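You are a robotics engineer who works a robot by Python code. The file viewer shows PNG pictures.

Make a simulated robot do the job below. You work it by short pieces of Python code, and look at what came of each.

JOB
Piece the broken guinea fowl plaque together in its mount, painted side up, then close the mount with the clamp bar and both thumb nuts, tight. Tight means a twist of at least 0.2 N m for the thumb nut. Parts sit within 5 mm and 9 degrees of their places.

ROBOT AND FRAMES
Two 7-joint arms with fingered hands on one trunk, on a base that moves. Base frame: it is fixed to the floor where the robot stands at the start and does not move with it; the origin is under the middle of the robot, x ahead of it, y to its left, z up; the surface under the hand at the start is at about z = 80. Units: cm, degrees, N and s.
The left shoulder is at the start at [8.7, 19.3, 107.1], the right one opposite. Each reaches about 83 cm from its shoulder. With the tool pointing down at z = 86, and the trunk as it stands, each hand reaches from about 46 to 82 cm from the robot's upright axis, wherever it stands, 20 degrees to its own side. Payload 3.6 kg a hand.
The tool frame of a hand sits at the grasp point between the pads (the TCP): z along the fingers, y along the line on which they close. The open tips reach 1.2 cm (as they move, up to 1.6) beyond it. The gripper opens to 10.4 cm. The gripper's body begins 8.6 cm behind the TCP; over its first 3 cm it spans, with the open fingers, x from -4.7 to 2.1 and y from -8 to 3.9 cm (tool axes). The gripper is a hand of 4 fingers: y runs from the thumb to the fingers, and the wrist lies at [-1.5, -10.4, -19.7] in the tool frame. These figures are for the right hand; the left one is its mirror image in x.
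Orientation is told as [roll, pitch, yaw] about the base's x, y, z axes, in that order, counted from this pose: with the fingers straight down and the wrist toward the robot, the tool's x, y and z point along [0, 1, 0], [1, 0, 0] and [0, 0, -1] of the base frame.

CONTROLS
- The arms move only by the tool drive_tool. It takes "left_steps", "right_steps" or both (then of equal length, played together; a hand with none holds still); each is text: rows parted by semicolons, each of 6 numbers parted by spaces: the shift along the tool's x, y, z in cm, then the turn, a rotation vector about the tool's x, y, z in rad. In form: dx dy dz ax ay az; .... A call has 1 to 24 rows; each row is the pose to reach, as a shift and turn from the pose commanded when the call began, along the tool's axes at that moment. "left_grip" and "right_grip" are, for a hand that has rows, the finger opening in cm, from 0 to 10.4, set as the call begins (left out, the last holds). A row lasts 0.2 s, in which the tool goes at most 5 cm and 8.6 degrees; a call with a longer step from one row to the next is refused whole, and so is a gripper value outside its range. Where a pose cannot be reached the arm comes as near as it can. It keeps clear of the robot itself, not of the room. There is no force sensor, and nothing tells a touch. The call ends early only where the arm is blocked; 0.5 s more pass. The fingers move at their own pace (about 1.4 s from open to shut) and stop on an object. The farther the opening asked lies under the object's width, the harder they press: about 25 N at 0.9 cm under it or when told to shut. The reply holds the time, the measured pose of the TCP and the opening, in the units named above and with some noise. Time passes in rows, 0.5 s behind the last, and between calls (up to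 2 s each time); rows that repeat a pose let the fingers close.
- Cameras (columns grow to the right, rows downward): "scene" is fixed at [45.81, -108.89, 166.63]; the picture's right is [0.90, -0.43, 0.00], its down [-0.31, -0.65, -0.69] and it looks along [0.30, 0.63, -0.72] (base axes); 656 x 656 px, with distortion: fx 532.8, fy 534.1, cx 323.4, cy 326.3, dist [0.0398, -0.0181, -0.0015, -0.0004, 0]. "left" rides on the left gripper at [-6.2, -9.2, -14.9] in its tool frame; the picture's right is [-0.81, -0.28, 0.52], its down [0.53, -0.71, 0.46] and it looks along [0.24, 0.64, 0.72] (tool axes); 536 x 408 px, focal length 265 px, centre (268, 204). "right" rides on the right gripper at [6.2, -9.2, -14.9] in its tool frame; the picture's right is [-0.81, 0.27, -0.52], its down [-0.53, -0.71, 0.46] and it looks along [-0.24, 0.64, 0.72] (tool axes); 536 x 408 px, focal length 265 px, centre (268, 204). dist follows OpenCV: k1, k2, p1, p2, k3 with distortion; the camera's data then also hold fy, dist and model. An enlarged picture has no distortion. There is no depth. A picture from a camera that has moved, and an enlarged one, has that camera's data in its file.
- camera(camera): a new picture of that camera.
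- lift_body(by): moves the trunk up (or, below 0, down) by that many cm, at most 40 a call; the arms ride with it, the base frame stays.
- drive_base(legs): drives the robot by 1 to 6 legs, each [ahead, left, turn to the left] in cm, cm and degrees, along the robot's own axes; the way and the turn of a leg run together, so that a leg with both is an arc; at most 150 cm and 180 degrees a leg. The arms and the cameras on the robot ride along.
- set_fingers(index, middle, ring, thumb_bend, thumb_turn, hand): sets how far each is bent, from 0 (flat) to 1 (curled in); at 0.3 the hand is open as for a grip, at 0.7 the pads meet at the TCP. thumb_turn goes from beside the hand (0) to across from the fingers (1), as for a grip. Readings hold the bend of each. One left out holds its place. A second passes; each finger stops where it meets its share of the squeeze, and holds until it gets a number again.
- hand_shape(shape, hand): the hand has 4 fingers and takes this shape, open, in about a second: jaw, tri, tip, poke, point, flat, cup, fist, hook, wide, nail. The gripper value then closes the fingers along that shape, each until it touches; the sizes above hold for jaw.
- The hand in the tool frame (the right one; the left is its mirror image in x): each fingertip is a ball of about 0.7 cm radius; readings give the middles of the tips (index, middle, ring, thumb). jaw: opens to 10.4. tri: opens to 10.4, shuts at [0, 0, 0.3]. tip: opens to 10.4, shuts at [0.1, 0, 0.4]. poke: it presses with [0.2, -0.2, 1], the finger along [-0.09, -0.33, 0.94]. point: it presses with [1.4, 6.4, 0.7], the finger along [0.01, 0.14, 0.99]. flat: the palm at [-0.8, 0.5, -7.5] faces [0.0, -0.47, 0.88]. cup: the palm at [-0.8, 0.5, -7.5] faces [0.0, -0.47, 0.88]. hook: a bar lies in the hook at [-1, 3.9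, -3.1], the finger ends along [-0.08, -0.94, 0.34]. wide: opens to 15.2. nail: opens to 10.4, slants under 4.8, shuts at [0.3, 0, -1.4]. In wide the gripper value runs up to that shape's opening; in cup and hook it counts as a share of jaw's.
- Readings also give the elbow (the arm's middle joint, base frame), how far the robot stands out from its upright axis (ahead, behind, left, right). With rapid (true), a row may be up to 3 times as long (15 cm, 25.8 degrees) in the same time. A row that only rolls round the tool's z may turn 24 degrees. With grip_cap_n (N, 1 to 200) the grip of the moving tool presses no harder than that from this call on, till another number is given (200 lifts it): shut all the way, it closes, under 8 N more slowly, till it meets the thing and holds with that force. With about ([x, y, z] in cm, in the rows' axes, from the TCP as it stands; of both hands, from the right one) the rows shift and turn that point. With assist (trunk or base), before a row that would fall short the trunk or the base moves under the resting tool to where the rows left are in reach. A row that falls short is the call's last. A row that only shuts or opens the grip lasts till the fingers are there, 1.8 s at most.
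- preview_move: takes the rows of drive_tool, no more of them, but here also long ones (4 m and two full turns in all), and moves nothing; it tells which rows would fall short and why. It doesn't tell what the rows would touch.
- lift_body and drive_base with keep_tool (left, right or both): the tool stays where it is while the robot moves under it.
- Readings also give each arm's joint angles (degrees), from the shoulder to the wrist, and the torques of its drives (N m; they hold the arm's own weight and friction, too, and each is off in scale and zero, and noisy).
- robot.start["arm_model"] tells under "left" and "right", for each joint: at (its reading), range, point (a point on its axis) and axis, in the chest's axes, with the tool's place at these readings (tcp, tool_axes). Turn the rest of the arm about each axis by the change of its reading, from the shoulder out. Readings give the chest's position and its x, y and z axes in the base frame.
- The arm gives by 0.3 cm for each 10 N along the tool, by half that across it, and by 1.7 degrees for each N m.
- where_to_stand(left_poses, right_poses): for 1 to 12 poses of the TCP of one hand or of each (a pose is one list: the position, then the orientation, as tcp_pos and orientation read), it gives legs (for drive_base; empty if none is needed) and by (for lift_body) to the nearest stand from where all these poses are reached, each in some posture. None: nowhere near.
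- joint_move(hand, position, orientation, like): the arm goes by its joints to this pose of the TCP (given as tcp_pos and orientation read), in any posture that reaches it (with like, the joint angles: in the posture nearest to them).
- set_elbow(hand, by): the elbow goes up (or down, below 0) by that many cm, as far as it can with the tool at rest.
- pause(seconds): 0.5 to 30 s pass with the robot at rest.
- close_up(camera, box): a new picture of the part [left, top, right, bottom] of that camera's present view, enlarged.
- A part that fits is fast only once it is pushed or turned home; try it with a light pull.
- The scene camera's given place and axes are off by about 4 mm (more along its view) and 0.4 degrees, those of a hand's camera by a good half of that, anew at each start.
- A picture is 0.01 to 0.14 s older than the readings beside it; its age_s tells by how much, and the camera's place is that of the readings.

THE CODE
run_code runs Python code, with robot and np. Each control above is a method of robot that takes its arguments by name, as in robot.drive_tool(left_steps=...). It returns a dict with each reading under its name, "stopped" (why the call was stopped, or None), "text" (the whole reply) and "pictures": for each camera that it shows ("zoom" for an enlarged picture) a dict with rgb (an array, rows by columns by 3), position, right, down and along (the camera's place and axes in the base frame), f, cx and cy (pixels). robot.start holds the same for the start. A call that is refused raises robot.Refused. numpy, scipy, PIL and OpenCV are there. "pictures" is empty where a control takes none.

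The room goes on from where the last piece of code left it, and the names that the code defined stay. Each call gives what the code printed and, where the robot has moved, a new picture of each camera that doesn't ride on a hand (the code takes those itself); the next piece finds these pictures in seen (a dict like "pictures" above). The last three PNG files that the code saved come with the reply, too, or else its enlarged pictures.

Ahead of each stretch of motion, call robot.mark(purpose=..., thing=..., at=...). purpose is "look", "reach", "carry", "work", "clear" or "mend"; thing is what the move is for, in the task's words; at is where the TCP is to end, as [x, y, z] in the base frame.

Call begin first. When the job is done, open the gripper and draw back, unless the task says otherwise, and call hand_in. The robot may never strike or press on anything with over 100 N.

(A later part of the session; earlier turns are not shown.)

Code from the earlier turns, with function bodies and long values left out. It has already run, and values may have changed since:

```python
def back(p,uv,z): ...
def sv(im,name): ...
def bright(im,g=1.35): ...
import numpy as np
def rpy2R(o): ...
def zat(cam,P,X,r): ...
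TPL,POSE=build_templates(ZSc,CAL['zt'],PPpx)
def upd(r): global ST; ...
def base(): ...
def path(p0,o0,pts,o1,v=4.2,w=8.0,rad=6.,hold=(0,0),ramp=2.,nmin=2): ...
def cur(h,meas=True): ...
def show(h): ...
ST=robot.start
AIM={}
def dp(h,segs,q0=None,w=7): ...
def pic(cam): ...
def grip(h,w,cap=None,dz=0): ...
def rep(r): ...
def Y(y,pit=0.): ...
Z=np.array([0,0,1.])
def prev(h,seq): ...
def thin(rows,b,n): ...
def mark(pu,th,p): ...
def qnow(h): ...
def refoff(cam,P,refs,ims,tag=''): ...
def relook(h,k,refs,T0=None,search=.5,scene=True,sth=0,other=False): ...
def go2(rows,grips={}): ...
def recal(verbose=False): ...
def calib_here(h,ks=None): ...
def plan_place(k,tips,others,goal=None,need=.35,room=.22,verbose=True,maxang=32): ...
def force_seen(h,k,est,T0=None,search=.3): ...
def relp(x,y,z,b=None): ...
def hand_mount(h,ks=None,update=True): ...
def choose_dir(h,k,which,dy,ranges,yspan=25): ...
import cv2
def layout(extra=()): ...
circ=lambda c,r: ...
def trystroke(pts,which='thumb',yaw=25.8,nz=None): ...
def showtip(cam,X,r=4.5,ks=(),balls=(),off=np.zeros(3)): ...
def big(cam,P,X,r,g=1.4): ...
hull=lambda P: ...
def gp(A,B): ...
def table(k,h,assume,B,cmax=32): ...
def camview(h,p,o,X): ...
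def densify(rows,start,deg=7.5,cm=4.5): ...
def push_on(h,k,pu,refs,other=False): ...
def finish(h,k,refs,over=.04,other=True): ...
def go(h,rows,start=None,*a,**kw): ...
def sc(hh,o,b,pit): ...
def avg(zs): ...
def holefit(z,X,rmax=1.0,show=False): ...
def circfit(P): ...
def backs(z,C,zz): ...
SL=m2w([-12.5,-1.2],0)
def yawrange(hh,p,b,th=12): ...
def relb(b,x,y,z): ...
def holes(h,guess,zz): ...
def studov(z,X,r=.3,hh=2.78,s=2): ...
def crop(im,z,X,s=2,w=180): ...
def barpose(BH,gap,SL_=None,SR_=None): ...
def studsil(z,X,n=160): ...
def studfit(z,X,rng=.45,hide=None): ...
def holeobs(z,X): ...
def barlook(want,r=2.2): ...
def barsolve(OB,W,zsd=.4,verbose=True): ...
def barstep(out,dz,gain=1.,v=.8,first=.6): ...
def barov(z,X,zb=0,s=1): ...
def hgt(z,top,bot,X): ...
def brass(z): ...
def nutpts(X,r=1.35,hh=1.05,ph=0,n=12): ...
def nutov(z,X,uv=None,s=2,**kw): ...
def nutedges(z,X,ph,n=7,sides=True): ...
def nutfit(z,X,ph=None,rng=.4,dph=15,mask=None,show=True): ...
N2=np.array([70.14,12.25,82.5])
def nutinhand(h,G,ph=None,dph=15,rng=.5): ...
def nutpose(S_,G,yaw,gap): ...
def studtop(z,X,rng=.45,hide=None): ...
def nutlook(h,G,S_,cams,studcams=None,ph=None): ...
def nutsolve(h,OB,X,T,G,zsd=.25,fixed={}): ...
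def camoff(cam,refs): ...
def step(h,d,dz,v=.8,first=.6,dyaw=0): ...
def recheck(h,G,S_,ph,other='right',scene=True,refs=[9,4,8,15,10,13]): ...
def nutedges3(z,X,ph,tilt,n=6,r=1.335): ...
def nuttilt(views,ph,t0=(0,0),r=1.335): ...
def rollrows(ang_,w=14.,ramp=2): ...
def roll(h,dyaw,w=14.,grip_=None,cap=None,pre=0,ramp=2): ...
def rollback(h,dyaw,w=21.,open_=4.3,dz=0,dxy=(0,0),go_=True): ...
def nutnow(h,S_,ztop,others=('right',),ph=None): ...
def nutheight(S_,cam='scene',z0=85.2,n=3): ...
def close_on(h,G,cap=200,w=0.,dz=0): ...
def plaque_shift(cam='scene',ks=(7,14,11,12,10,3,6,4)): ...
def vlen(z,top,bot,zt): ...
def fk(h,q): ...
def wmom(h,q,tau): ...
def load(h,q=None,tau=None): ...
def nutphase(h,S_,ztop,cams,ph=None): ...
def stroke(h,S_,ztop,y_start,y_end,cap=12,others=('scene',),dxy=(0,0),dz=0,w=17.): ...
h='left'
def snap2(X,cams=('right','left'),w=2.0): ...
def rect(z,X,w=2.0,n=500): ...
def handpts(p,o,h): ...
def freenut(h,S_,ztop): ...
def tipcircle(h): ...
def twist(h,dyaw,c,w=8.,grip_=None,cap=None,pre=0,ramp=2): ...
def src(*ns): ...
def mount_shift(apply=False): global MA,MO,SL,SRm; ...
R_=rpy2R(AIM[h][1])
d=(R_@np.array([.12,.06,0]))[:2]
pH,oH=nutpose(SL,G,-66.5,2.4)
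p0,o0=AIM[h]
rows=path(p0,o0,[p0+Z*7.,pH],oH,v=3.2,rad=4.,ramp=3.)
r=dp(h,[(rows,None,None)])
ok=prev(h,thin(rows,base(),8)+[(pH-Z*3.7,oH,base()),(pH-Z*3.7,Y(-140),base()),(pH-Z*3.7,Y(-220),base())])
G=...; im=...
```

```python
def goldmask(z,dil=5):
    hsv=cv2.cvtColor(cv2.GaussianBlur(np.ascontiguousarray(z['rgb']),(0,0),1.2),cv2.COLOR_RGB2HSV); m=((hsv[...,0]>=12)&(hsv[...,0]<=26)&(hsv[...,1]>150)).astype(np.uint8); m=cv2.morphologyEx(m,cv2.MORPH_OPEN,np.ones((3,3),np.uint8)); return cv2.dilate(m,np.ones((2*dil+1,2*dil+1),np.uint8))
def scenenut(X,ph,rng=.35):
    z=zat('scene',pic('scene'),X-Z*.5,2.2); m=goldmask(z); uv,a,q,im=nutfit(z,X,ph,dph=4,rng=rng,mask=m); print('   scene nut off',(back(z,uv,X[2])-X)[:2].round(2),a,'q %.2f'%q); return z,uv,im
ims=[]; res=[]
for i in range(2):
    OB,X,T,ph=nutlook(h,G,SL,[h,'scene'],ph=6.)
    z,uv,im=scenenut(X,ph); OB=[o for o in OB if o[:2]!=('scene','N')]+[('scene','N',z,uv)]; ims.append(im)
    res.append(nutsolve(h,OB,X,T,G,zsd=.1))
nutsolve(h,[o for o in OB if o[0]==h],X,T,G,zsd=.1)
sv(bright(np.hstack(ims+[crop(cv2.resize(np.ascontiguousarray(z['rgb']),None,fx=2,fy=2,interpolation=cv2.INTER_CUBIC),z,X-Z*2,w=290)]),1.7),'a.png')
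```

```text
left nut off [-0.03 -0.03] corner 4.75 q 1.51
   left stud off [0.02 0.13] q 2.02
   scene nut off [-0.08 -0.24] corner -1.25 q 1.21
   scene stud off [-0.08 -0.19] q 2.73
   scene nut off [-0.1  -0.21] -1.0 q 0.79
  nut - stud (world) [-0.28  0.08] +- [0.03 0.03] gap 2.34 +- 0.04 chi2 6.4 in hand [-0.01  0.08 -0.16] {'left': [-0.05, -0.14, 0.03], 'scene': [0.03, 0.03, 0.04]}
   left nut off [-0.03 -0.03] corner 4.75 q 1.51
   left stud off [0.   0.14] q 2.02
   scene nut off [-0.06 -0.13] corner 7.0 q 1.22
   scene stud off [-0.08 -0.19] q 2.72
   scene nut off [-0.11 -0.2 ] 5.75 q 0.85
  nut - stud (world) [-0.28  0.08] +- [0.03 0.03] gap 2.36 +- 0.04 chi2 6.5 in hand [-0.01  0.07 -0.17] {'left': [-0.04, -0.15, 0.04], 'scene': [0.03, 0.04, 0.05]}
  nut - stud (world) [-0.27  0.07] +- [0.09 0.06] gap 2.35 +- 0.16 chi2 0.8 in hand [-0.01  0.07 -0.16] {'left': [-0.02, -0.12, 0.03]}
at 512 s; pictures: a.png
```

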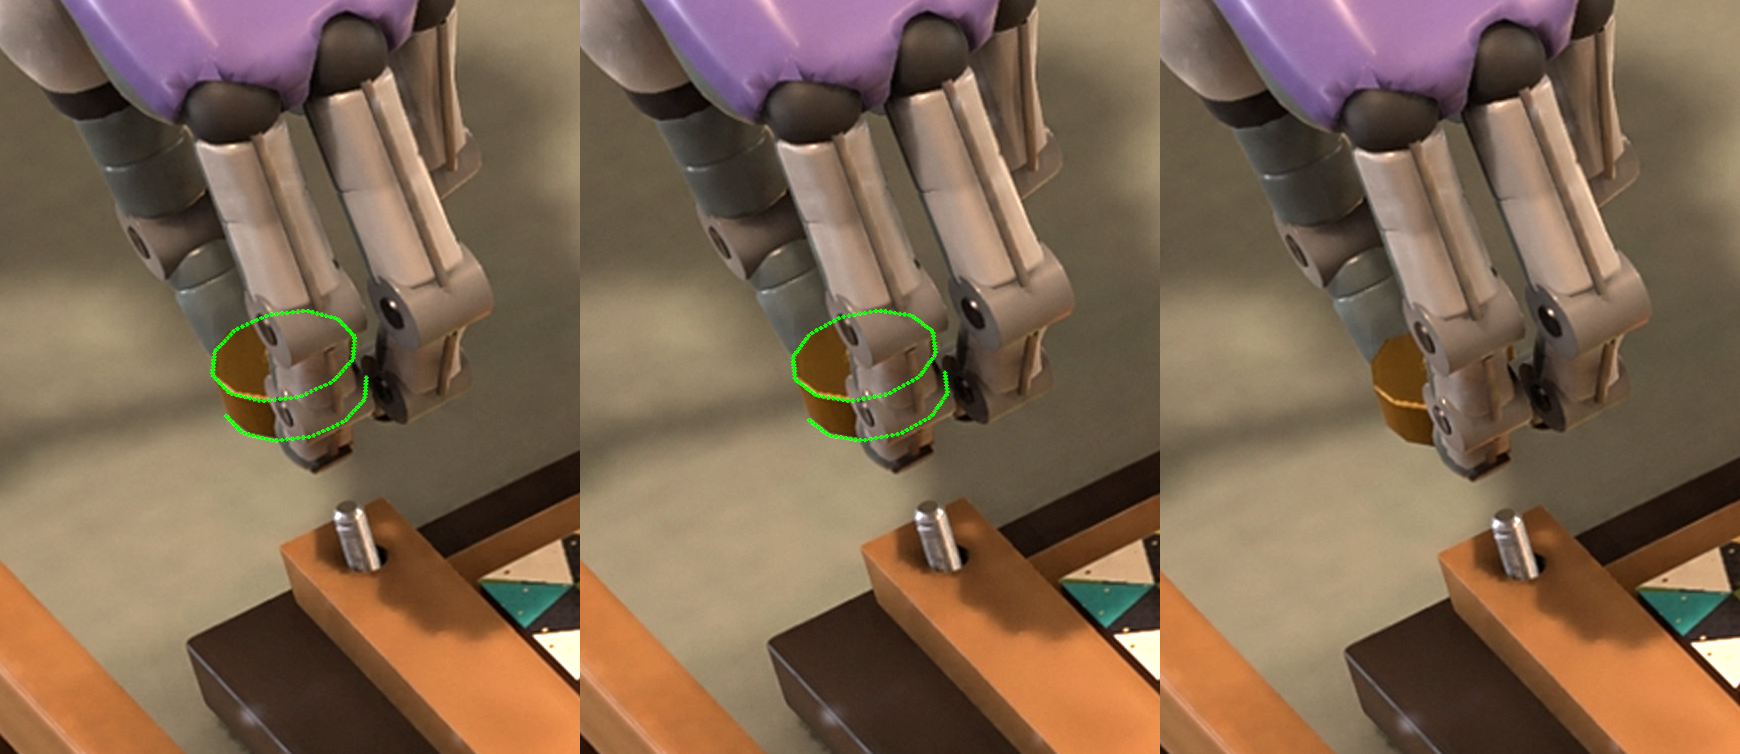

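```python
d,gap,G,C=res[1]; C0=dict(C); refs=list(POSE.keys()); R0=camoff('left',refs); print({j:v.round(2).tolist() for j,v in R0.items()})
step(h,-d,-(gap-.35))
R1=camoff('left',list(R0)); js=[j for j in R1 if j in R0]; dd=np.mean([R1[j]-R0[j] for j in js],0); print({j:(R1[j]-R0[j]).round(2).tolist() for j in js},dd.round(2))
OB,X,T,ph=nutlook(h,G,SL,[h],studcams=[],ph=5.); z,uv,im=scenenut(X,ph); OB+=[('scene','N',z,uv)]
d1=nutsolve(h,OB,X,T,G,zsd=.05,fixed={'left':C0['left']+dd,'scene':C0['scene']})
sv(bright(im,1.7),'b.png')
```

```text
{9: [-0.08, -0.22, 0.02], 13: [-0.1, -0.17, 0.04]}
t=513.2 left [51.12 -5.26 86.82] [  0.    0.  -66.4] err [-0.22  0.07  0.05] [0.  0.  0.1] open 2.05 q [ 107   76 -104  127  -81   43  137] elb [ 25.  19. 116.]
{9: [-0.05, 0.28, -0.07], 13: [-0.06, 0.28, -0.06]} [-0.06  0.28 -0.06]
   left nut off [ 0.1  -0.21] corner 4.5 q 1.57
   scene nut off [-0.08 -0.25] 1.0 q 0.81
  nut - stud (world) [ 0.07 -0.06] +- [0.05 0.05] gap 0.41 +- 0.03 chi2 1.0 in hand [-0.02  0.3  -0.16] {'left': [-0.11, 0.13, -0.03], 'scene': [0.04, 0.04, 0.05]}
at 513 s; pictures: scene, a.png, b.png
```

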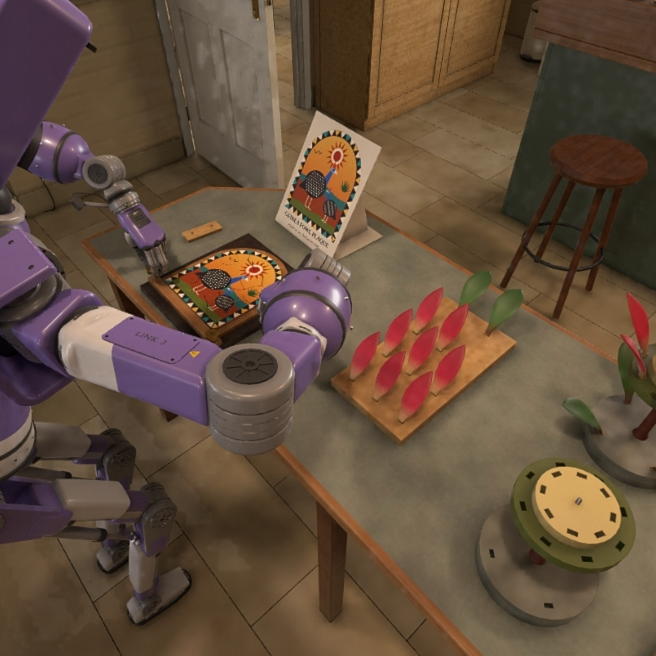

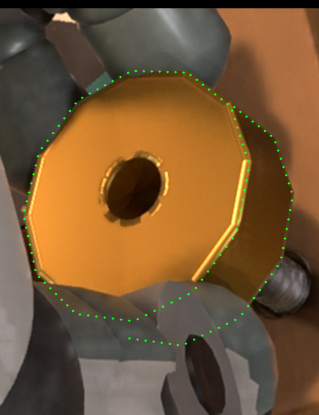

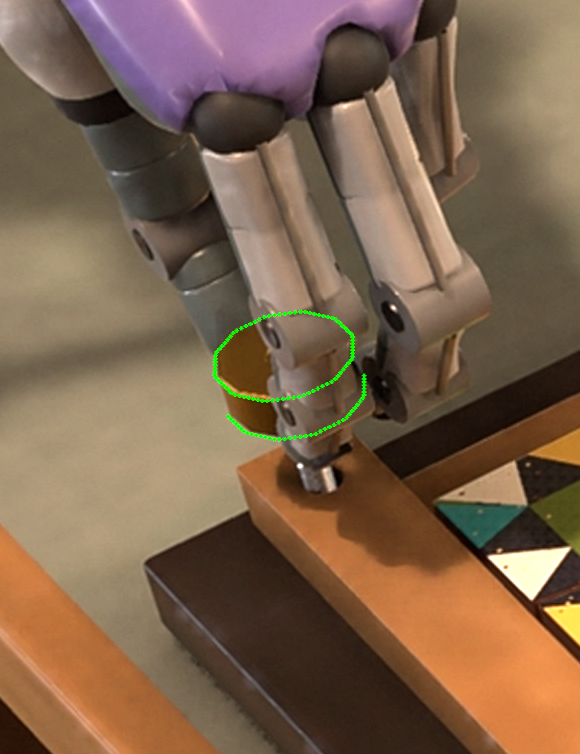

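```python
L0=load(h); step(h,np.array([-.06,.06]),-1.55,v=.25,first=.3); print(L0,load(h),ST['left_joint torques']); tipcircle(h); print(ST['left_fingertips'])
Gn,ph,z,uv,im=nutinhand(h,G,5.,8); X=np.r_[SL[:2],cur(h)[0][2]+.16]; z,uv,im2=scenenut(X,ph,rng=.5)
sv(bright(np.hstack([im,im2]),1.5),'a.png')
```

```text
t=515.1 left [51.13 -5.25 85.21] [  0.    0.  -66.4] err [-0.15  0.02 -0.01] [0.  0.  0.1] open 2.02 q [ 105   75 -104  125  -82   41  136] elb [ 25.  19. 115.]
(array([ 0.8, -0.1]), np.float64(0.044)) (array([ 1.7, -1.4]), np.float64(-0.03)) [8.29, 3.54, 5.18, 2.41, 0.09, -0.37, 0.03]
  nut by the tips [-0.11  0.09] r 1.81 contacts [115.  57. -88.] world [51.07 -5.37 85.21]
[[-0.87, 1.73, 0.42], [0.87, 1.61, 0.35], [2.55, -0.42, -6.55], [-0.06, -1.72, 0.28]]
  nut in hand [-0.16  0.1  -0.17] corner 6.75 q 1.61
   scene nut off [-0.05  0.01] 0.5 q 0.80
at 515 s; pictures: scene, a.png
```

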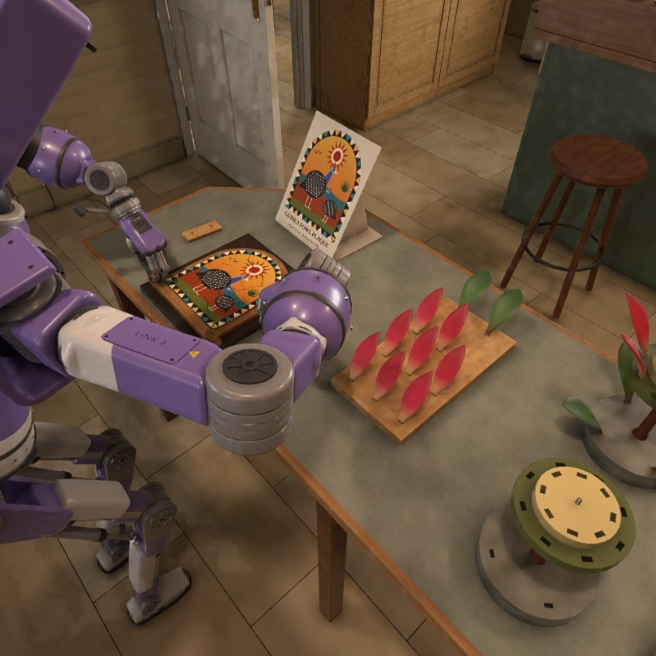

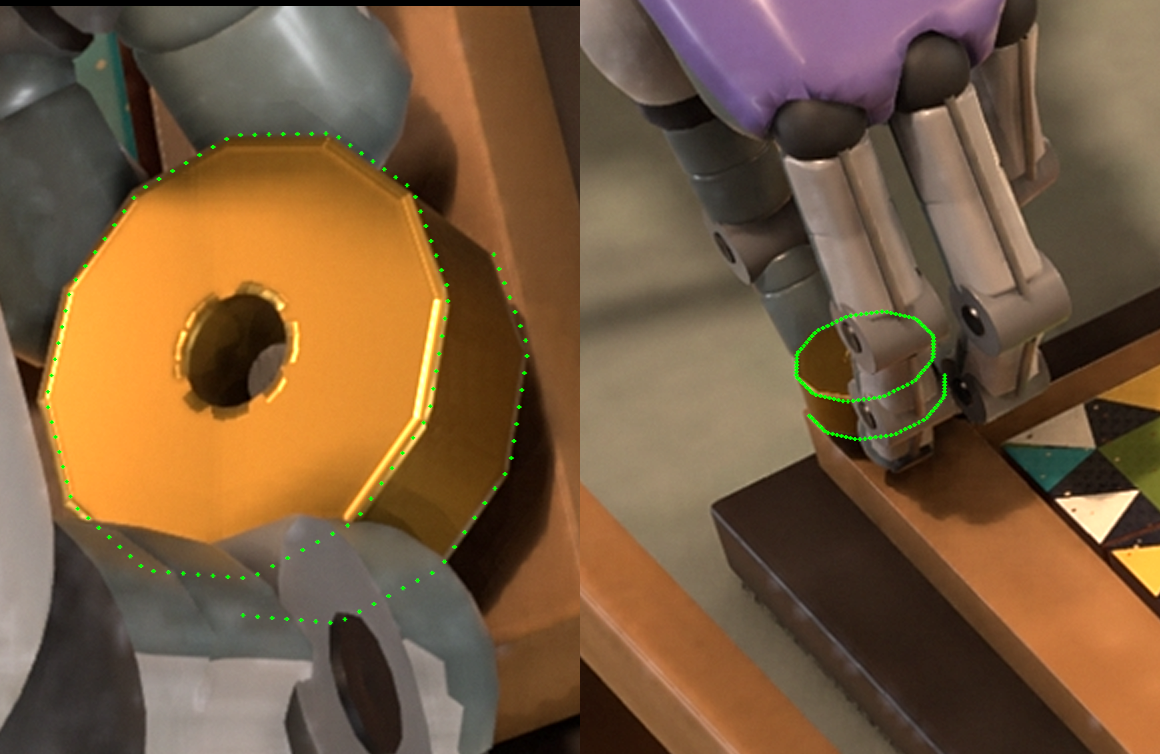

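```python
def twist(h,dyaw,c,w=8.,grip_=None,cap=None,pre=0,ramp=2,dz=0,sh=(0,0),dz2=0):
    """roll about the point c (tool x,y); sh and dz are a shift made first, dz2 is spread over the turn"""
    A=[0.]*pre+list(rollrows(dyaw,w,ramp)); c=np.r_[c[:2],0.]; rows=[]
    for a in A:
        t=np.radians(-a); R_=np.array([[np.cos(t),-np.sin(t),0],[np.sin(t),np.cos(t),0],[0,0,1]]); s=c-R_@c+np.r_[sh,-dz-dz2*a/dyaw]; rows.append('%.3f %.3f %.3f 0 0 %.4f'%(*s,t))
    kw={h+'_steps':';'.join(rows)}; t_=robot.preview_move(**kw)['text']
    if not t_.startswith('every row'): raise RuntimeError(t_)
    if grip_ is not None: kw[h+'_grip']=grip_
    if cap: kw['grip_cap_n']=cap
    r=upd(robot.drive_tool(**kw)); AIM[h]=(AIM[h][0]+rpy2R(AIM[h][1])@s,AIM[h][1]+[0,0,dyaw]); show(h); print('  ',r['stopped'],ST[h+'_fingertips'],ST[h+'_joint torques'],load(h)); return tipcircle(h)
mark('work','thumb nut',AIM[h][0]-Z*.15)
c=twist(h,-150,np.array([-.05,.05]),w=14.,dz=-.12,dz2=-.03)
Gn,ph,z,uv,im=nutinhand(h,G,None,15); print('corner rel. hand',(ph-ST['left_orientation'][2])%30,'before',(6.75+66.4)%30); nutheight(SL,'scene',85.35); sv(bright(im,1.5),'a.png')
```

```text
t=518.0 left [50.93 -5.41 85.18] [ 4.000e-01 -1.000e-01 -2.167e+02] err [-0.33 -0.01  0.11] [ 0.4 -0.1 -0.2] open 2.07 q [ 115   34 -113  114  -84  101   28] elb [ 45.  10. 116.]
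   None [[-0.85, 1.59, 0.34], [0.87, 1.61, 0.35], [2.55, -0.42, -6.55], [0.08, -1.78, 0.35]] [14.38, 3.14, 4.23, 0.26, -0.84, 1.44, 0.26] (array([-5.3,  1.4]), np.float64(0.036))
  nut by the tips [0.03 0.02] r 1.80 contacts [119.  62. -88.] world [50.9  -5.42 85.18]
  nut in hand [-0.1  -0.16 -0.17] corner 11.25 q 1.53
corner rel. hand 17.94999999999999 before 13.150000000000006
  scene: nut top z 85.39 (miss 0.9 px, hole r 0.31 sd 0.009)
at 518 s; pictures: scene, a.png
```

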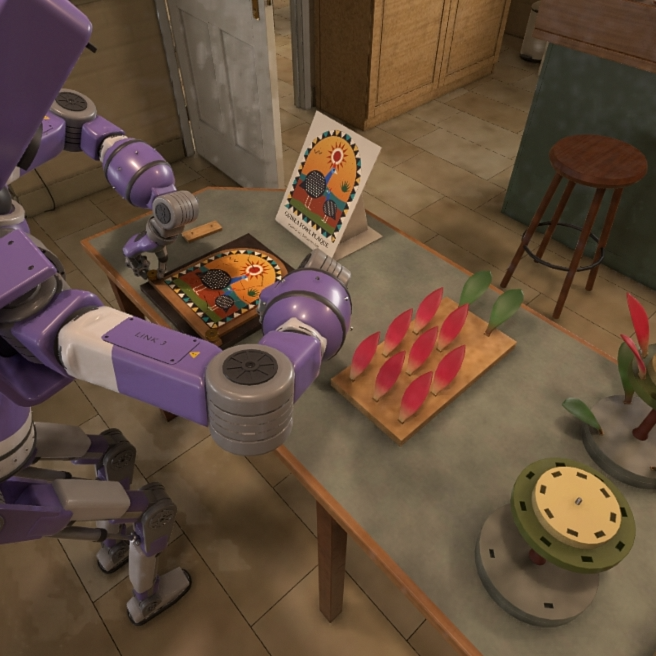

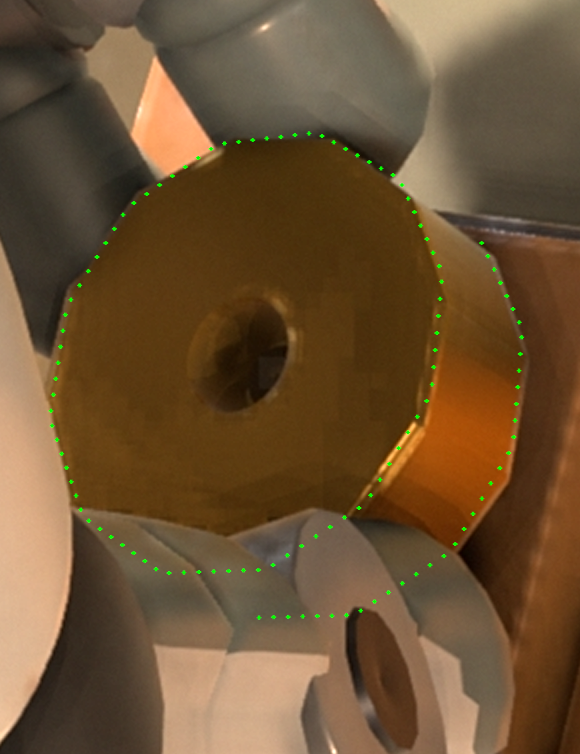

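```python
print(ST["left joints allow a turn about the tool's z of"],AIM[h])
def pv(*angs):
    A=[];a0=0
    for a in angs: A+=list(a0+rollrows(a-a0,23.,1.)); a0=a
    A=A if len(A)<=24 else [A[i] for i in np.linspace(0,len(A)-1,24).round().astype(int)]
    return robot.preview_move(left_steps=';'.join('0 0 0 0 0 %.4f'%np.radians(-a) for a in A))['text'][:260].replace('\n',' ')
y=AIM[h][1][2]
for e in (-230,-245,-260): print(e,pv(e-y))
for s in (-60,-45,-30,-15,0,20): print(s,pv(s-y,-225-y))
p=AIM[h][0]
for s in (-60,-45,-30): 
    rows=[(p,Y(a)) for a in np.arange(y,s,8.)]; rep(dp(h,[(rows,None,None)]))
rows=[(p,Y(a)) for a in np.arange(y,-250,-8.)]; rep(dp(h,[(rows,None,None)]))
```

```text
[90.0, -170.0] (array([51.26142061, -5.40433069, 85.06806244]), array([   0. ,    0. , -216.5]))
-230 every row is in reach left fingertips at the last pose, as now bent (base frame): [[50.7, -3.4, 84.7], [49.4, -4.6, 84.8], [49.5, -7.3, 91.7], [52.2, -6.6, 84.8]]
-245 every row is in reach left fingertips at the last pose, as now bent (base frame): [[51.2, -3.4, 84.7], [49.6, -4.2, 84.8], [49.1, -6.8, 91.7], [51.8, -6.9, 84.8]]
-260 every row is in reach left fingertips at the last pose, as now bent (base frame): [[51.7, -3.5, 84.7], [50.0, -3.9, 84.8], [48.8, -6.2, 91.7], [51.3, -7.0, 84.8]]
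-60 every row is in reach left fingertips at the last pose, as now bent (base frame): [[50.6, -3.4, 84.7], [49.4, -4.8, 84.8], [49.7, -7.4, 91.7], [52.3, -6.6, 84.8]]
-45 every row is in reach left fingertips at the last pose, as now bent (base frame): [[50.6, -3.4, 84.7], [49.4, -4.8, 84.8], [49.7, -7.4, 91.7], [52.3, -6.6, 84.8]]
-30 every row is in reach left fingertips at the last pose, as now bent (base frame): [[50.6, -3.4, 84.7], [49.4, -4.8, 84.8], [49.7, -7.4, 91.7], [52.3, -6.6, 84.8]]
-15 every row is in reach left fingertips at the last pose, as now bent (base frame): [[50.6, -3.4, 84.7], [49.4, -4.8, 84.8], [49.7, -7.4, 91.7], [52.3, -6.6, 84.8]]
0 left hand would fall short: row 9, 11 (row 9: joint 7 at its end (1 is at the shoulder); short by 0.0 cm and 10.0 degrees; another posture of the arm reaches the last pose; with assist the robot looks for a place from which the rows are in reach) left fingerti
20 left hand would fall short: row 9, 11, 12, 13, 14 (row 9: joint 7 at its end (1 is at the shoulder); short by 0.0 cm and 10.0 degrees; another posture of the arm reaches the last pose; with assist the robot looks for a place from which the rows are in reach) l
  cost 14 margin 18 clear 16.7 table psi [110, 110, 110, 110, 110, 110, 105, 105, 100, 100, 100, 100, 100, 100, 100, 100, 100, 100, 100, 100] end q [100, 75, -99, 126, -85, 41, 139]
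  cost 17 margin 13 clear 16.2 table psi [110, 110, 110, 110, 110, 110, 105, 105, 100, 95, 95, 95, 95, 95, 95, 95, 95, 95, 95, 95, 95, 95] end q [74, 78, -73, 131, 75, -41, -15]
  cost 24 margin 7 clear 16.2 table psi [110, 110, 110, 110, 110, 110, 105, 105, 100, 95, 95, 95, 95, 95, 95, 95, 95, 95, 95, 95, 95, 95, 95, 95] end q [67, 79, -69, 137, 53, -42, 16]
  cost 4 margin 20 clear 18.1 table psi [115, 115, 115, 115, 115] end q [125, 28, -127, 124, -96, 95, 11]
at 518 s; pictures: scene
```

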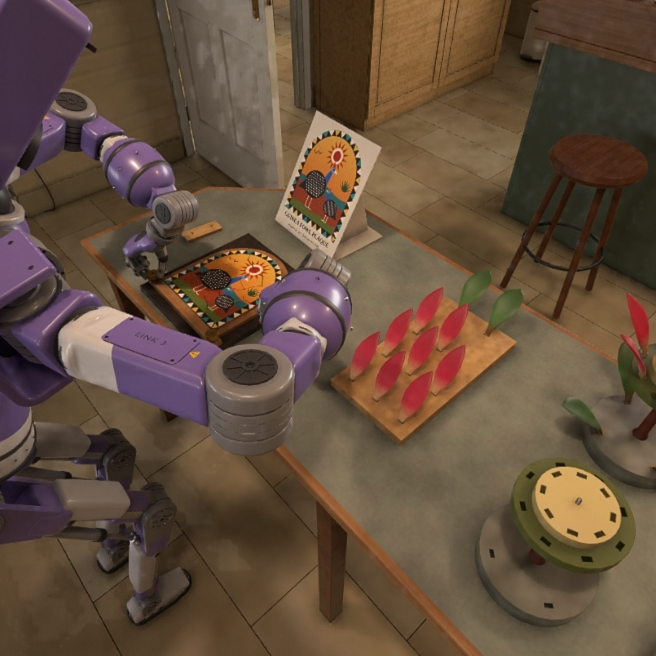

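```python
rows=[(p,Y(a)) for a in np.arange(y,-272,-6.)]; r=dp(h,[(rows,None,None)]); rep(r)
sh=(rpy2R(AIM[h][1]).T@np.array([-.13,0,0]))[:2]
if r is not None and r['margin']>8:
    c=twist(h,-270-y,np.array([0,0.]),w=14.,sh=sh)
    Gn,ph,z,uv,im=nutinhand(h,G,None,15); print('corner rel. hand',(ph-ST['left_orientation'][2])%30); nutheight(SL,'scene',85.35); sv(bright(im,1.5),'a.png')
```

```text
cost 10 margin 12 clear 18.1 table psi [115, 115, 115, 115, 115, 115, 115, 115, 115, 115] end q [125, 29, -129, 132, -110, 97, 0]
t=519.4 left [50.96 -5.38 85.16] [ 1.000e-01 -1.000e-01 -2.699e+02] err [-0.17  0.02  0.09] [ 0.1 -0.1  0.1] open 2.02 q [ 119   32 -124  132 -113  102   -2] elb [ 46.  10. 118.]
   None [[-0.83, 1.54, 0.41], [0.91, 1.53, 0.25], [2.55, -0.42, -6.55], [-0.04, -1.77, 0.28]] [12.31, 1.67, 3.51, 0.78, -0.55, 1.11, 0.17] (array([-1.5,  2.6]), np.float64(-0.005))
  nut by the tips [ 0.03 -0.  ] r 1.77 contacts [119.  60. -92.] world [50.93 -5.38 85.16]
  nut in hand [-0.23 -0.12 -0.17] corner 3.0 q 1.46
corner rel. hand 2.9000000000000057
  scene: nut top z 85.36 (miss 3.2 px, hole r 0.76 sd 0.173)
at 519 s; pictures: scene, a.png
```

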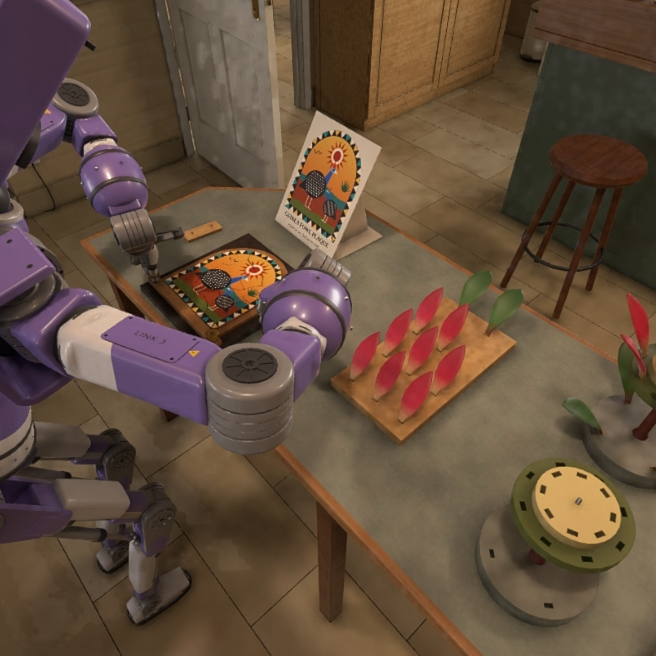

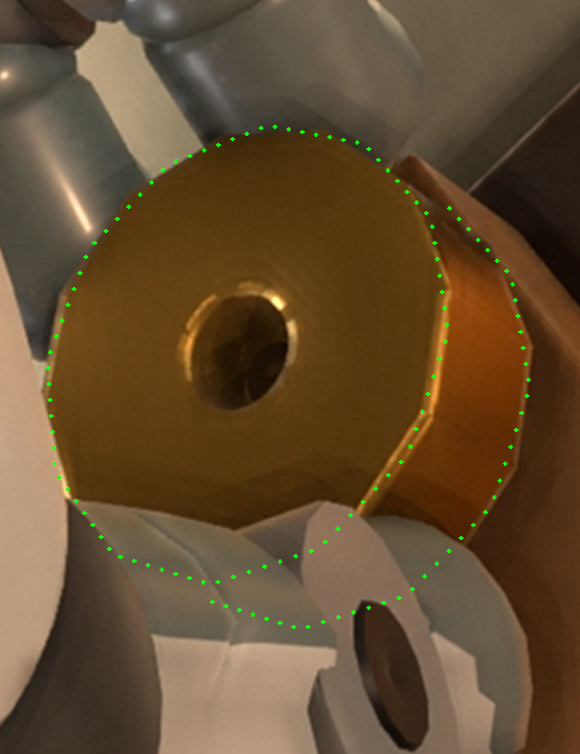

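```python
TURN=203.
def stroke2(ztop,y0=-52.,y1=-270.,cap=11,dxy=(0,0),dz=0,w=17.,c=(0,0)):
    global TURN
    mark('work','thumb nut',AIM[h][0]+np.r_[dxy,dz])
    rollback(h,y0-AIM[h][1][2],dxy=dxy,dz=dz,w=23.); print('  ',load(h)); a,G_,W,im=freenut(h,SL,ztop)
    if np.abs(G_[:2]).max()>.45: raise RuntimeError('off centre')
    twist(h,y1-y0,np.array(c,float),w=w,pre=3,grip_=0.,cap=cap,dz2=-.03); TURN+=y0-y1
    X=np.r_[SL[:2],ztop]; z=zat(h,pic(h),X-Z*.5,2.2); im2=crop(cv2.resize(np.ascontiguousarray(z['rgb']),None,fx=2,fy=2,interpolation=cv2.INTER_CUBIC),z,X-Z*2,w=290)
    print('  turned so far',TURN); sv(bright(np.hstack([im,im2]),1.5),'a.png')
stroke2(85.36,dz=.03)
```

```text
t=523.6 left [50.85 -5.26 85.12] [  0.2  -0.2 -51.9] err [-0.28  0.14  0.02] [ 0.2 -0.2  0.1] open 4.21 q [ 111   78 -113  131 -100   33  162] elb [ 24.  19. 116.]
   None [7.63, 2.6, 5.25, 2.79, 0.05, -0.53, 0.03]
   (array([ 1.5, -0.5]), np.float64(-0.005))
  free nut: corner -9.0 q 1.83 in hand [ 0.01  0.14 -0.24] world [50.94 -5.37 85.36]
t=528.2 left [51.02 -5.36 85.12] [-1.000e-01 -1.000e-01 -2.704e+02] err [-0.11  0.04  0.05] [-0.1 -0.1 -0.4] open 1.7 q [ 120   32 -124  133 -113  102   -2] elb [ 46.  10. 118.]
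   None [[-0.89, 1.49, 0.32], [0.89, 1.61, 0.4], [2.51, -0.49, -6.55], [-0.18, -1.8, 0.29]] [12.75, 2.01, 3.22, 2.26, 0.09, 1.13, -0.01] (array([1.6, 2.6]), np.float64(0.086))
  nut by the tips [ 0.11 -0.02] r 1.81 contacts [123.  64. -99.] world [50.91 -5.38 85.12]
  turned so far 421.0
at 528 s; pictures: scene, a.png
```

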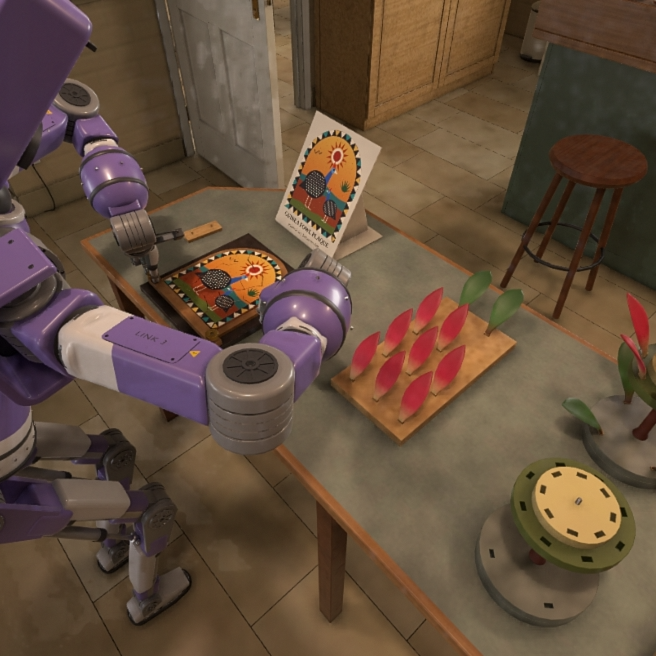

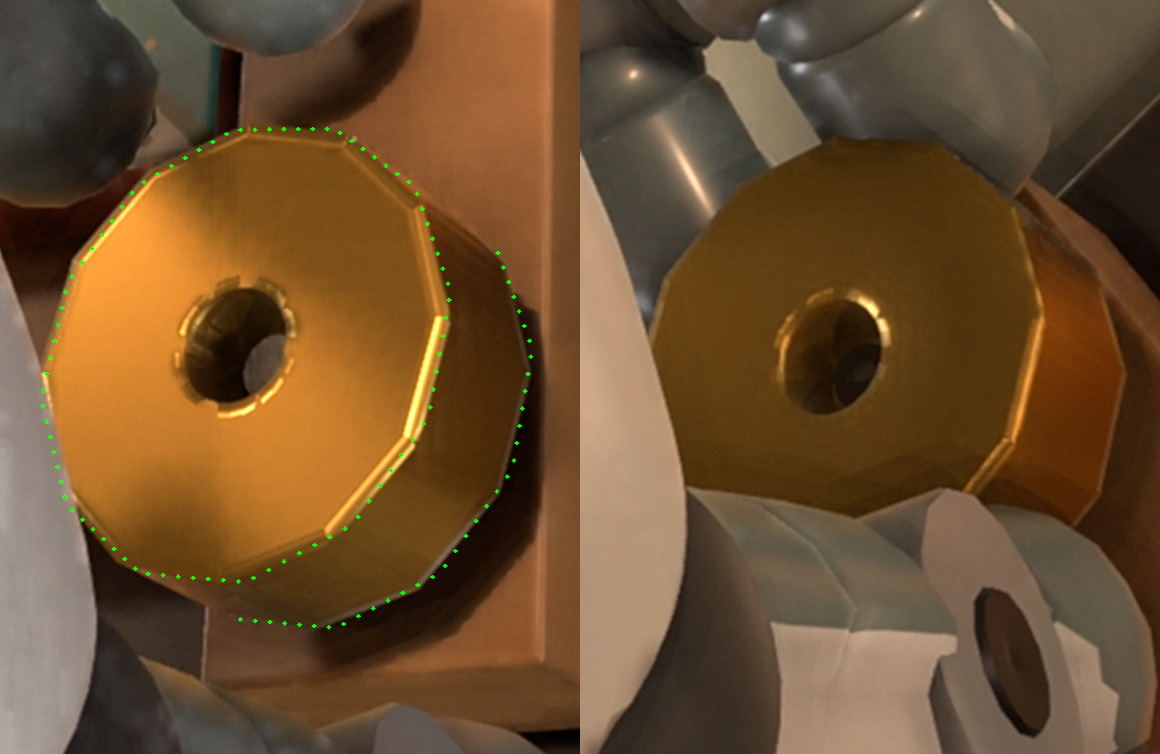

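```python
stroke2(85.30)
stroke2(85.24,dz=-.02)
```

```text
t=532.5 left [51.02 -5.35 85.13] [  0.2   0.1 -51.9] err [-0.11  0.05  0.06] [0.2 0.1 0.1] open 4.05 q [ 106   78 -109  131 -100   34  162] elb [ 24.  19. 116.]
   None [7.57, 3.27, 4.99, 2.91, 0.06, -0.52, -0.01]
   (array([ 1.3, -0.4]), np.float64(0.054))
  free nut: corner 7.5 q 1.78 in hand [-0.08 -0.12 -0.17] world [50.88 -5.31 85.3 ]
t=537.3 left [50.89 -5.33 85.  ] [ 0.000e+00 -1.000e-01 -2.703e+02] err [-0.24  0.07 -0.04] [ 0.  -0.1 -0.3] open 1.67 q [ 120   32 -125  133 -113  102   -2] elb [ 46.  10. 118.]
   None [[-0.79, 1.48, 0.42], [0.85, 1.43, 0.4], [2.48, -0.42, -6.6], [0.02, -1.95, 0.3]] [13.64, 1.99, 3.96, 1.33, -0.44, 1.24, 0.17] (array([-1. ,  3.2]), np.float64(-0.016))
  nut by the tips [-0.02 -0.15] r 1.80 contacts [115.  61. -89.] world [50.91 -5.48 85.  ]
  turned so far 639.0
t=541.5 left [50.94 -5.29 85.01] [  0.2   0.2 -52. ] err [-0.19  0.11 -0.01] [0.2 0.2 0. ] open 4.32 q [ 108   78 -110  131 -100   34  162] elb [ 24.  19. 116.]
   None [7.54, 3.24, 5.07, 2.87, 0.03, -0.55, 0.1]
   (array([ 1.8, -0.6]), np.float64(-0.111))
  free nut: corner 3.8 q 1.83 in hand [ 0.03  0.23 -0.23] world [51.11 -5.45 85.24]
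t=546.8 left [50.86 -5.3  84.98] [   0.    -0.3 -270.2] err [-0.27  0.1  -0.01] [ 0.  -0.3 -0.2] open 1.97 q [ 120   32 -125  132 -113  102   -1] elb [ 46.   9. 118.]
   None [[-0.78, 1.65, 0.35], [0.85, 1.41, 0.39], [2.49, -0.43, -6.64], [-0.02, -1.87, 0.2]] [13.19, 0.32, 4.51, 1.46, -0.44, 0.69, 0.16] (array([-1.1,  0.4]), np.float64(-0.043))
  nut by the tips [-0.2  -0.07] r 1.81 contacts [109.  55. -84.] world [51.06 -5.37 84.98]
  turned so far 857.0
at 547 s; pictures: scene, a.png
```

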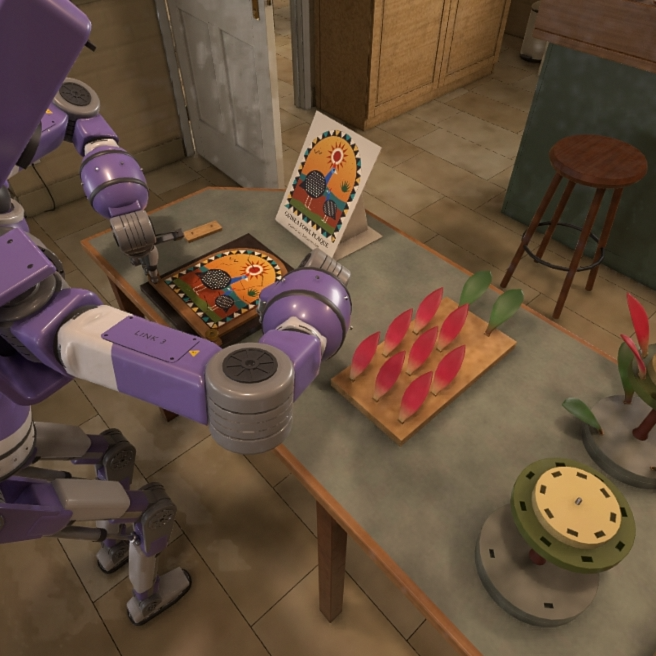

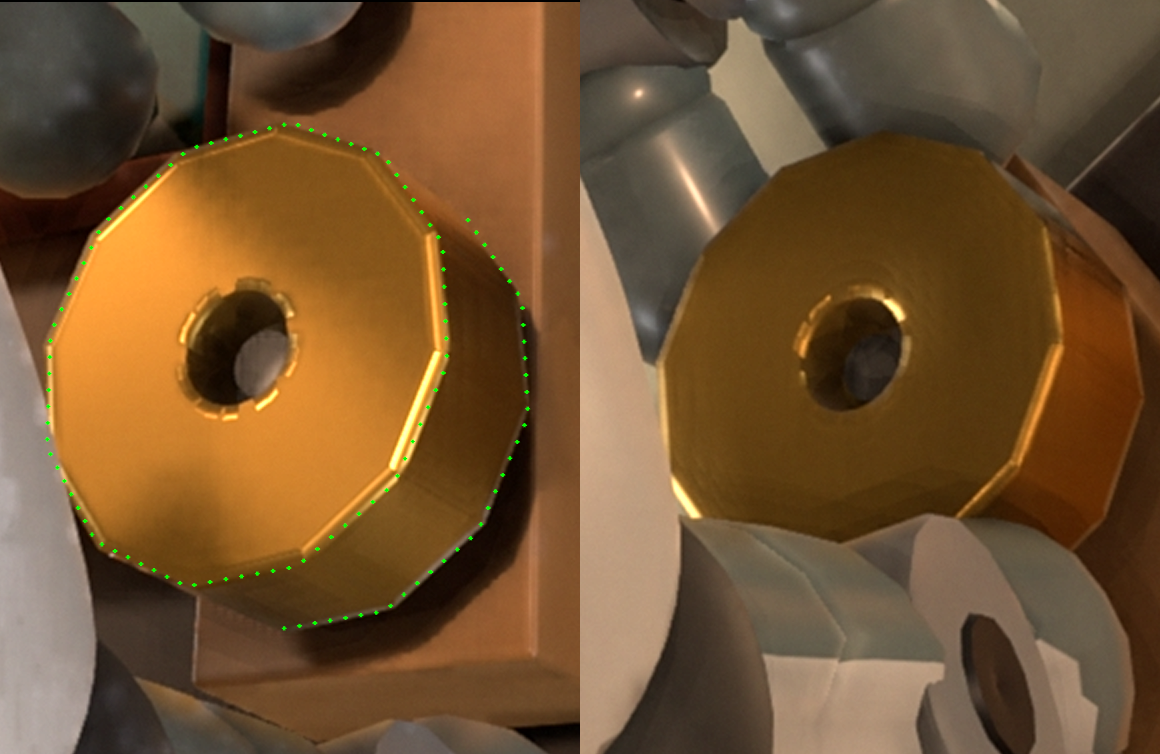

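```python
stroke2(85.18,y1=-182.,dxy=(.13,.02),dz=0.,c=(-.14,0),w=15.)
nutheight(SL,'scene',85.15)
```

```text
t=550.1 left [51.16 -5.24 84.71] [  0.   -0.1 -52. ] err [-0.1   0.14 -0.28] [ 0.  -0.1  0. ] open 4.34 q [ 107   78 -110  130  -99   33  161] elb [ 24.  19. 115.]
   None [8.66, 3.02, 5.39, 2.86, 0.03, -0.42, 0.05]
   (array([ 1.5, -1.2]), np.float64(-0.044))
  free nut: corner 0.8 q 1.88 in hand [-0.24 -0.12 -0.47] world [50.89 -5.3  85.18]
t=554.6 left [50.95 -5.54 84.92] [-1.00e-01  0.00e+00 -1.82e+02] err [-0.2   0.07 -0.04] [-0.1  0.   0. ] open 1.79 q [ 113   40 -111  107  -72   94   47] elb [ 43.  12. 116.]
   None [[-0.88, 1.75, 0.46], [0.95, 1.44, 0.44], [2.51, -0.42, -6.65], [0.02, -1.77, 0.27]] [14.28, 2.48, 5.35, 1.33, 0.2, 0.72, 0.11] (array([-0.8,  0.1]), np.float64(0.006))
  nut by the tips [-0.23  0.04] r 1.83 contacts [111.  50. -82.] world [50.92 -5.31 84.92]
  turned so far 987.0
  scene: nut top z 85.17 (miss 1.1 px, hole r 0.32 sd 0.008)
at 555 s; pictures: scene, a.png
```

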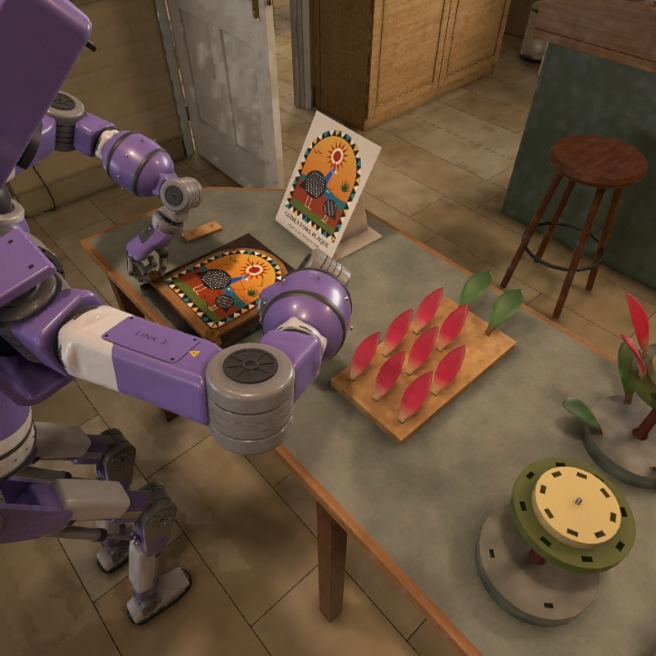

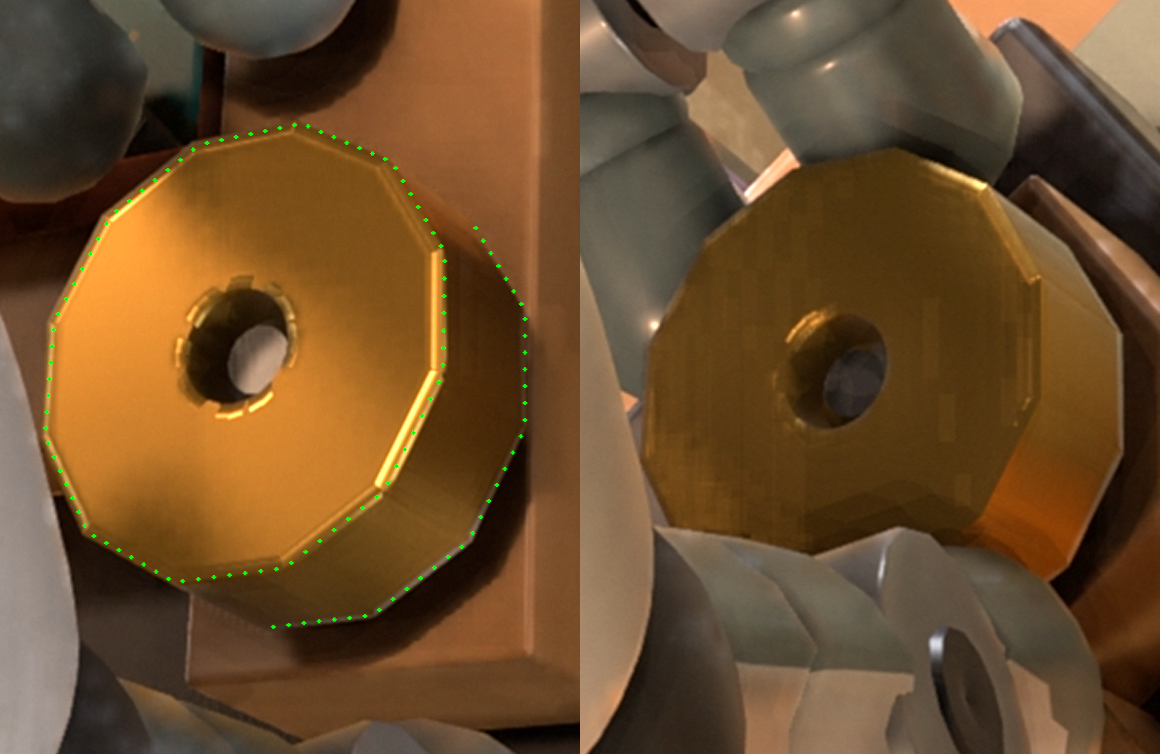

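```python
def ownpic(ztop=85.15):
    p,o=cur(h); X=p+rpy2R(o)@np.array([-.1,0,0]); X[2]=ztop; z=zat(h,pic(h),X-Z*.5,2.2); return crop(cv2.resize(np.ascontiguousarray(z['rgb']),None,fx=2,fy=2,interpolation=cv2.INTER_CUBIC),z,X-Z*2,w=290)
i0=ownpic(); mark('work','thumb nut',AIM[h][0]); c=twist(h,-50,np.array([-.16,0.]),w=13.); TURN+=50; i1=ownpic(); nutheight(SL,'scene',85.15)
sv(bright(np.hstack([i0,i1]),1.6),'a.png')
```

```text
t=556.2 left [50.83 -5.42 84.91] [-2.000e-01  0.000e+00 -2.319e+02] err [-0.2   0.13 -0.05] [-0.2  0.   0.1] open 1.71 q [ 117   32 -117  120  -91  102   21] elb [ 46.   9. 117.]
   None [[-0.88, 1.75, 0.46], [0.95, 1.44, 0.44], [2.51, -0.42, -6.65], [0.02, -1.77, 0.27]] [13.56, 0.75, 4.63, 1.67, -0.1, 0.75, 0.05] (array([-0.5,  0.3]), np.float64(0.069))
  nut by the tips [-0.23  0.04] r 1.83 contacts [111.  50. -82.] world [50.98 -5.25 84.91]
  scene: nut top z 85.14 (miss 0.3 px, hole r 0.29 sd 0.016)
at 556 s; pictures: scene, a.png
```

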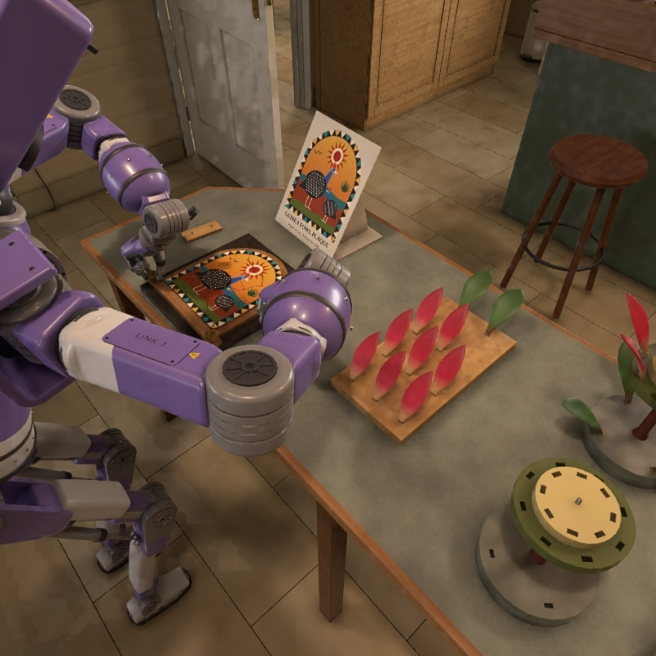

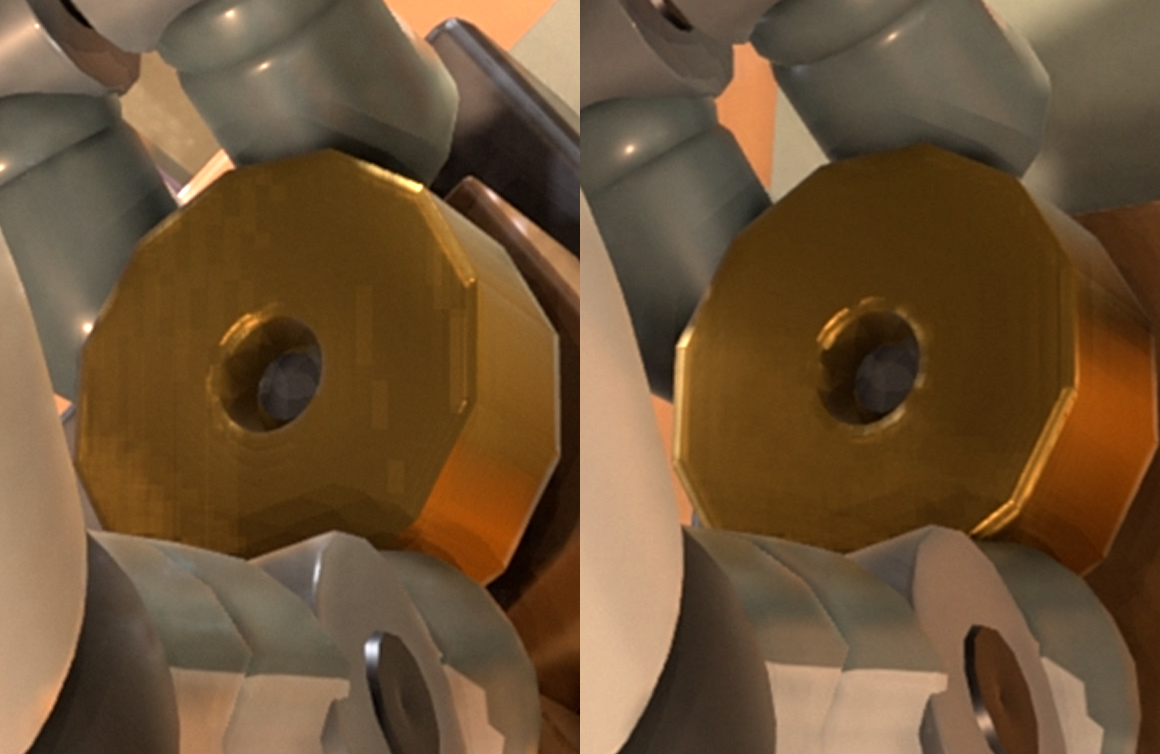

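```python
c=twist(h,-38,np.array([-.16,0.]),w=11.); TURN+=38; i2=ownpic()
sv(bright(np.hstack([i1,i2]),1.6),'a.png')
```

```text
t=557.7 left [50.79 -5.49 84.91] [ 2.0e-01 -1.0e-01 -2.7e+02] err [-0.2  -0.04 -0.05] [ 0.2 -0.1  0. ] open 1.78 q [ 121   32 -125  133 -112  101   -1] elb [ 47.  10. 118.]
   None [[-1.06, 1.61, 0.35], [0.95, 1.44, 0.44], [2.51, -0.42, -6.65], [0.02, -1.77, 0.27]] [12.77, 1.63, 4.14, 2.28, -0.17, 0.68, 0.01] (array([0.4, 0.3]), np.float64(0.081))
  nut by the tips [-0.18  0.03] r 1.81 contacts [119.  51. -84.] world [50.97 -5.46 84.91]
at 558 s; pictures: scene, a.png
```

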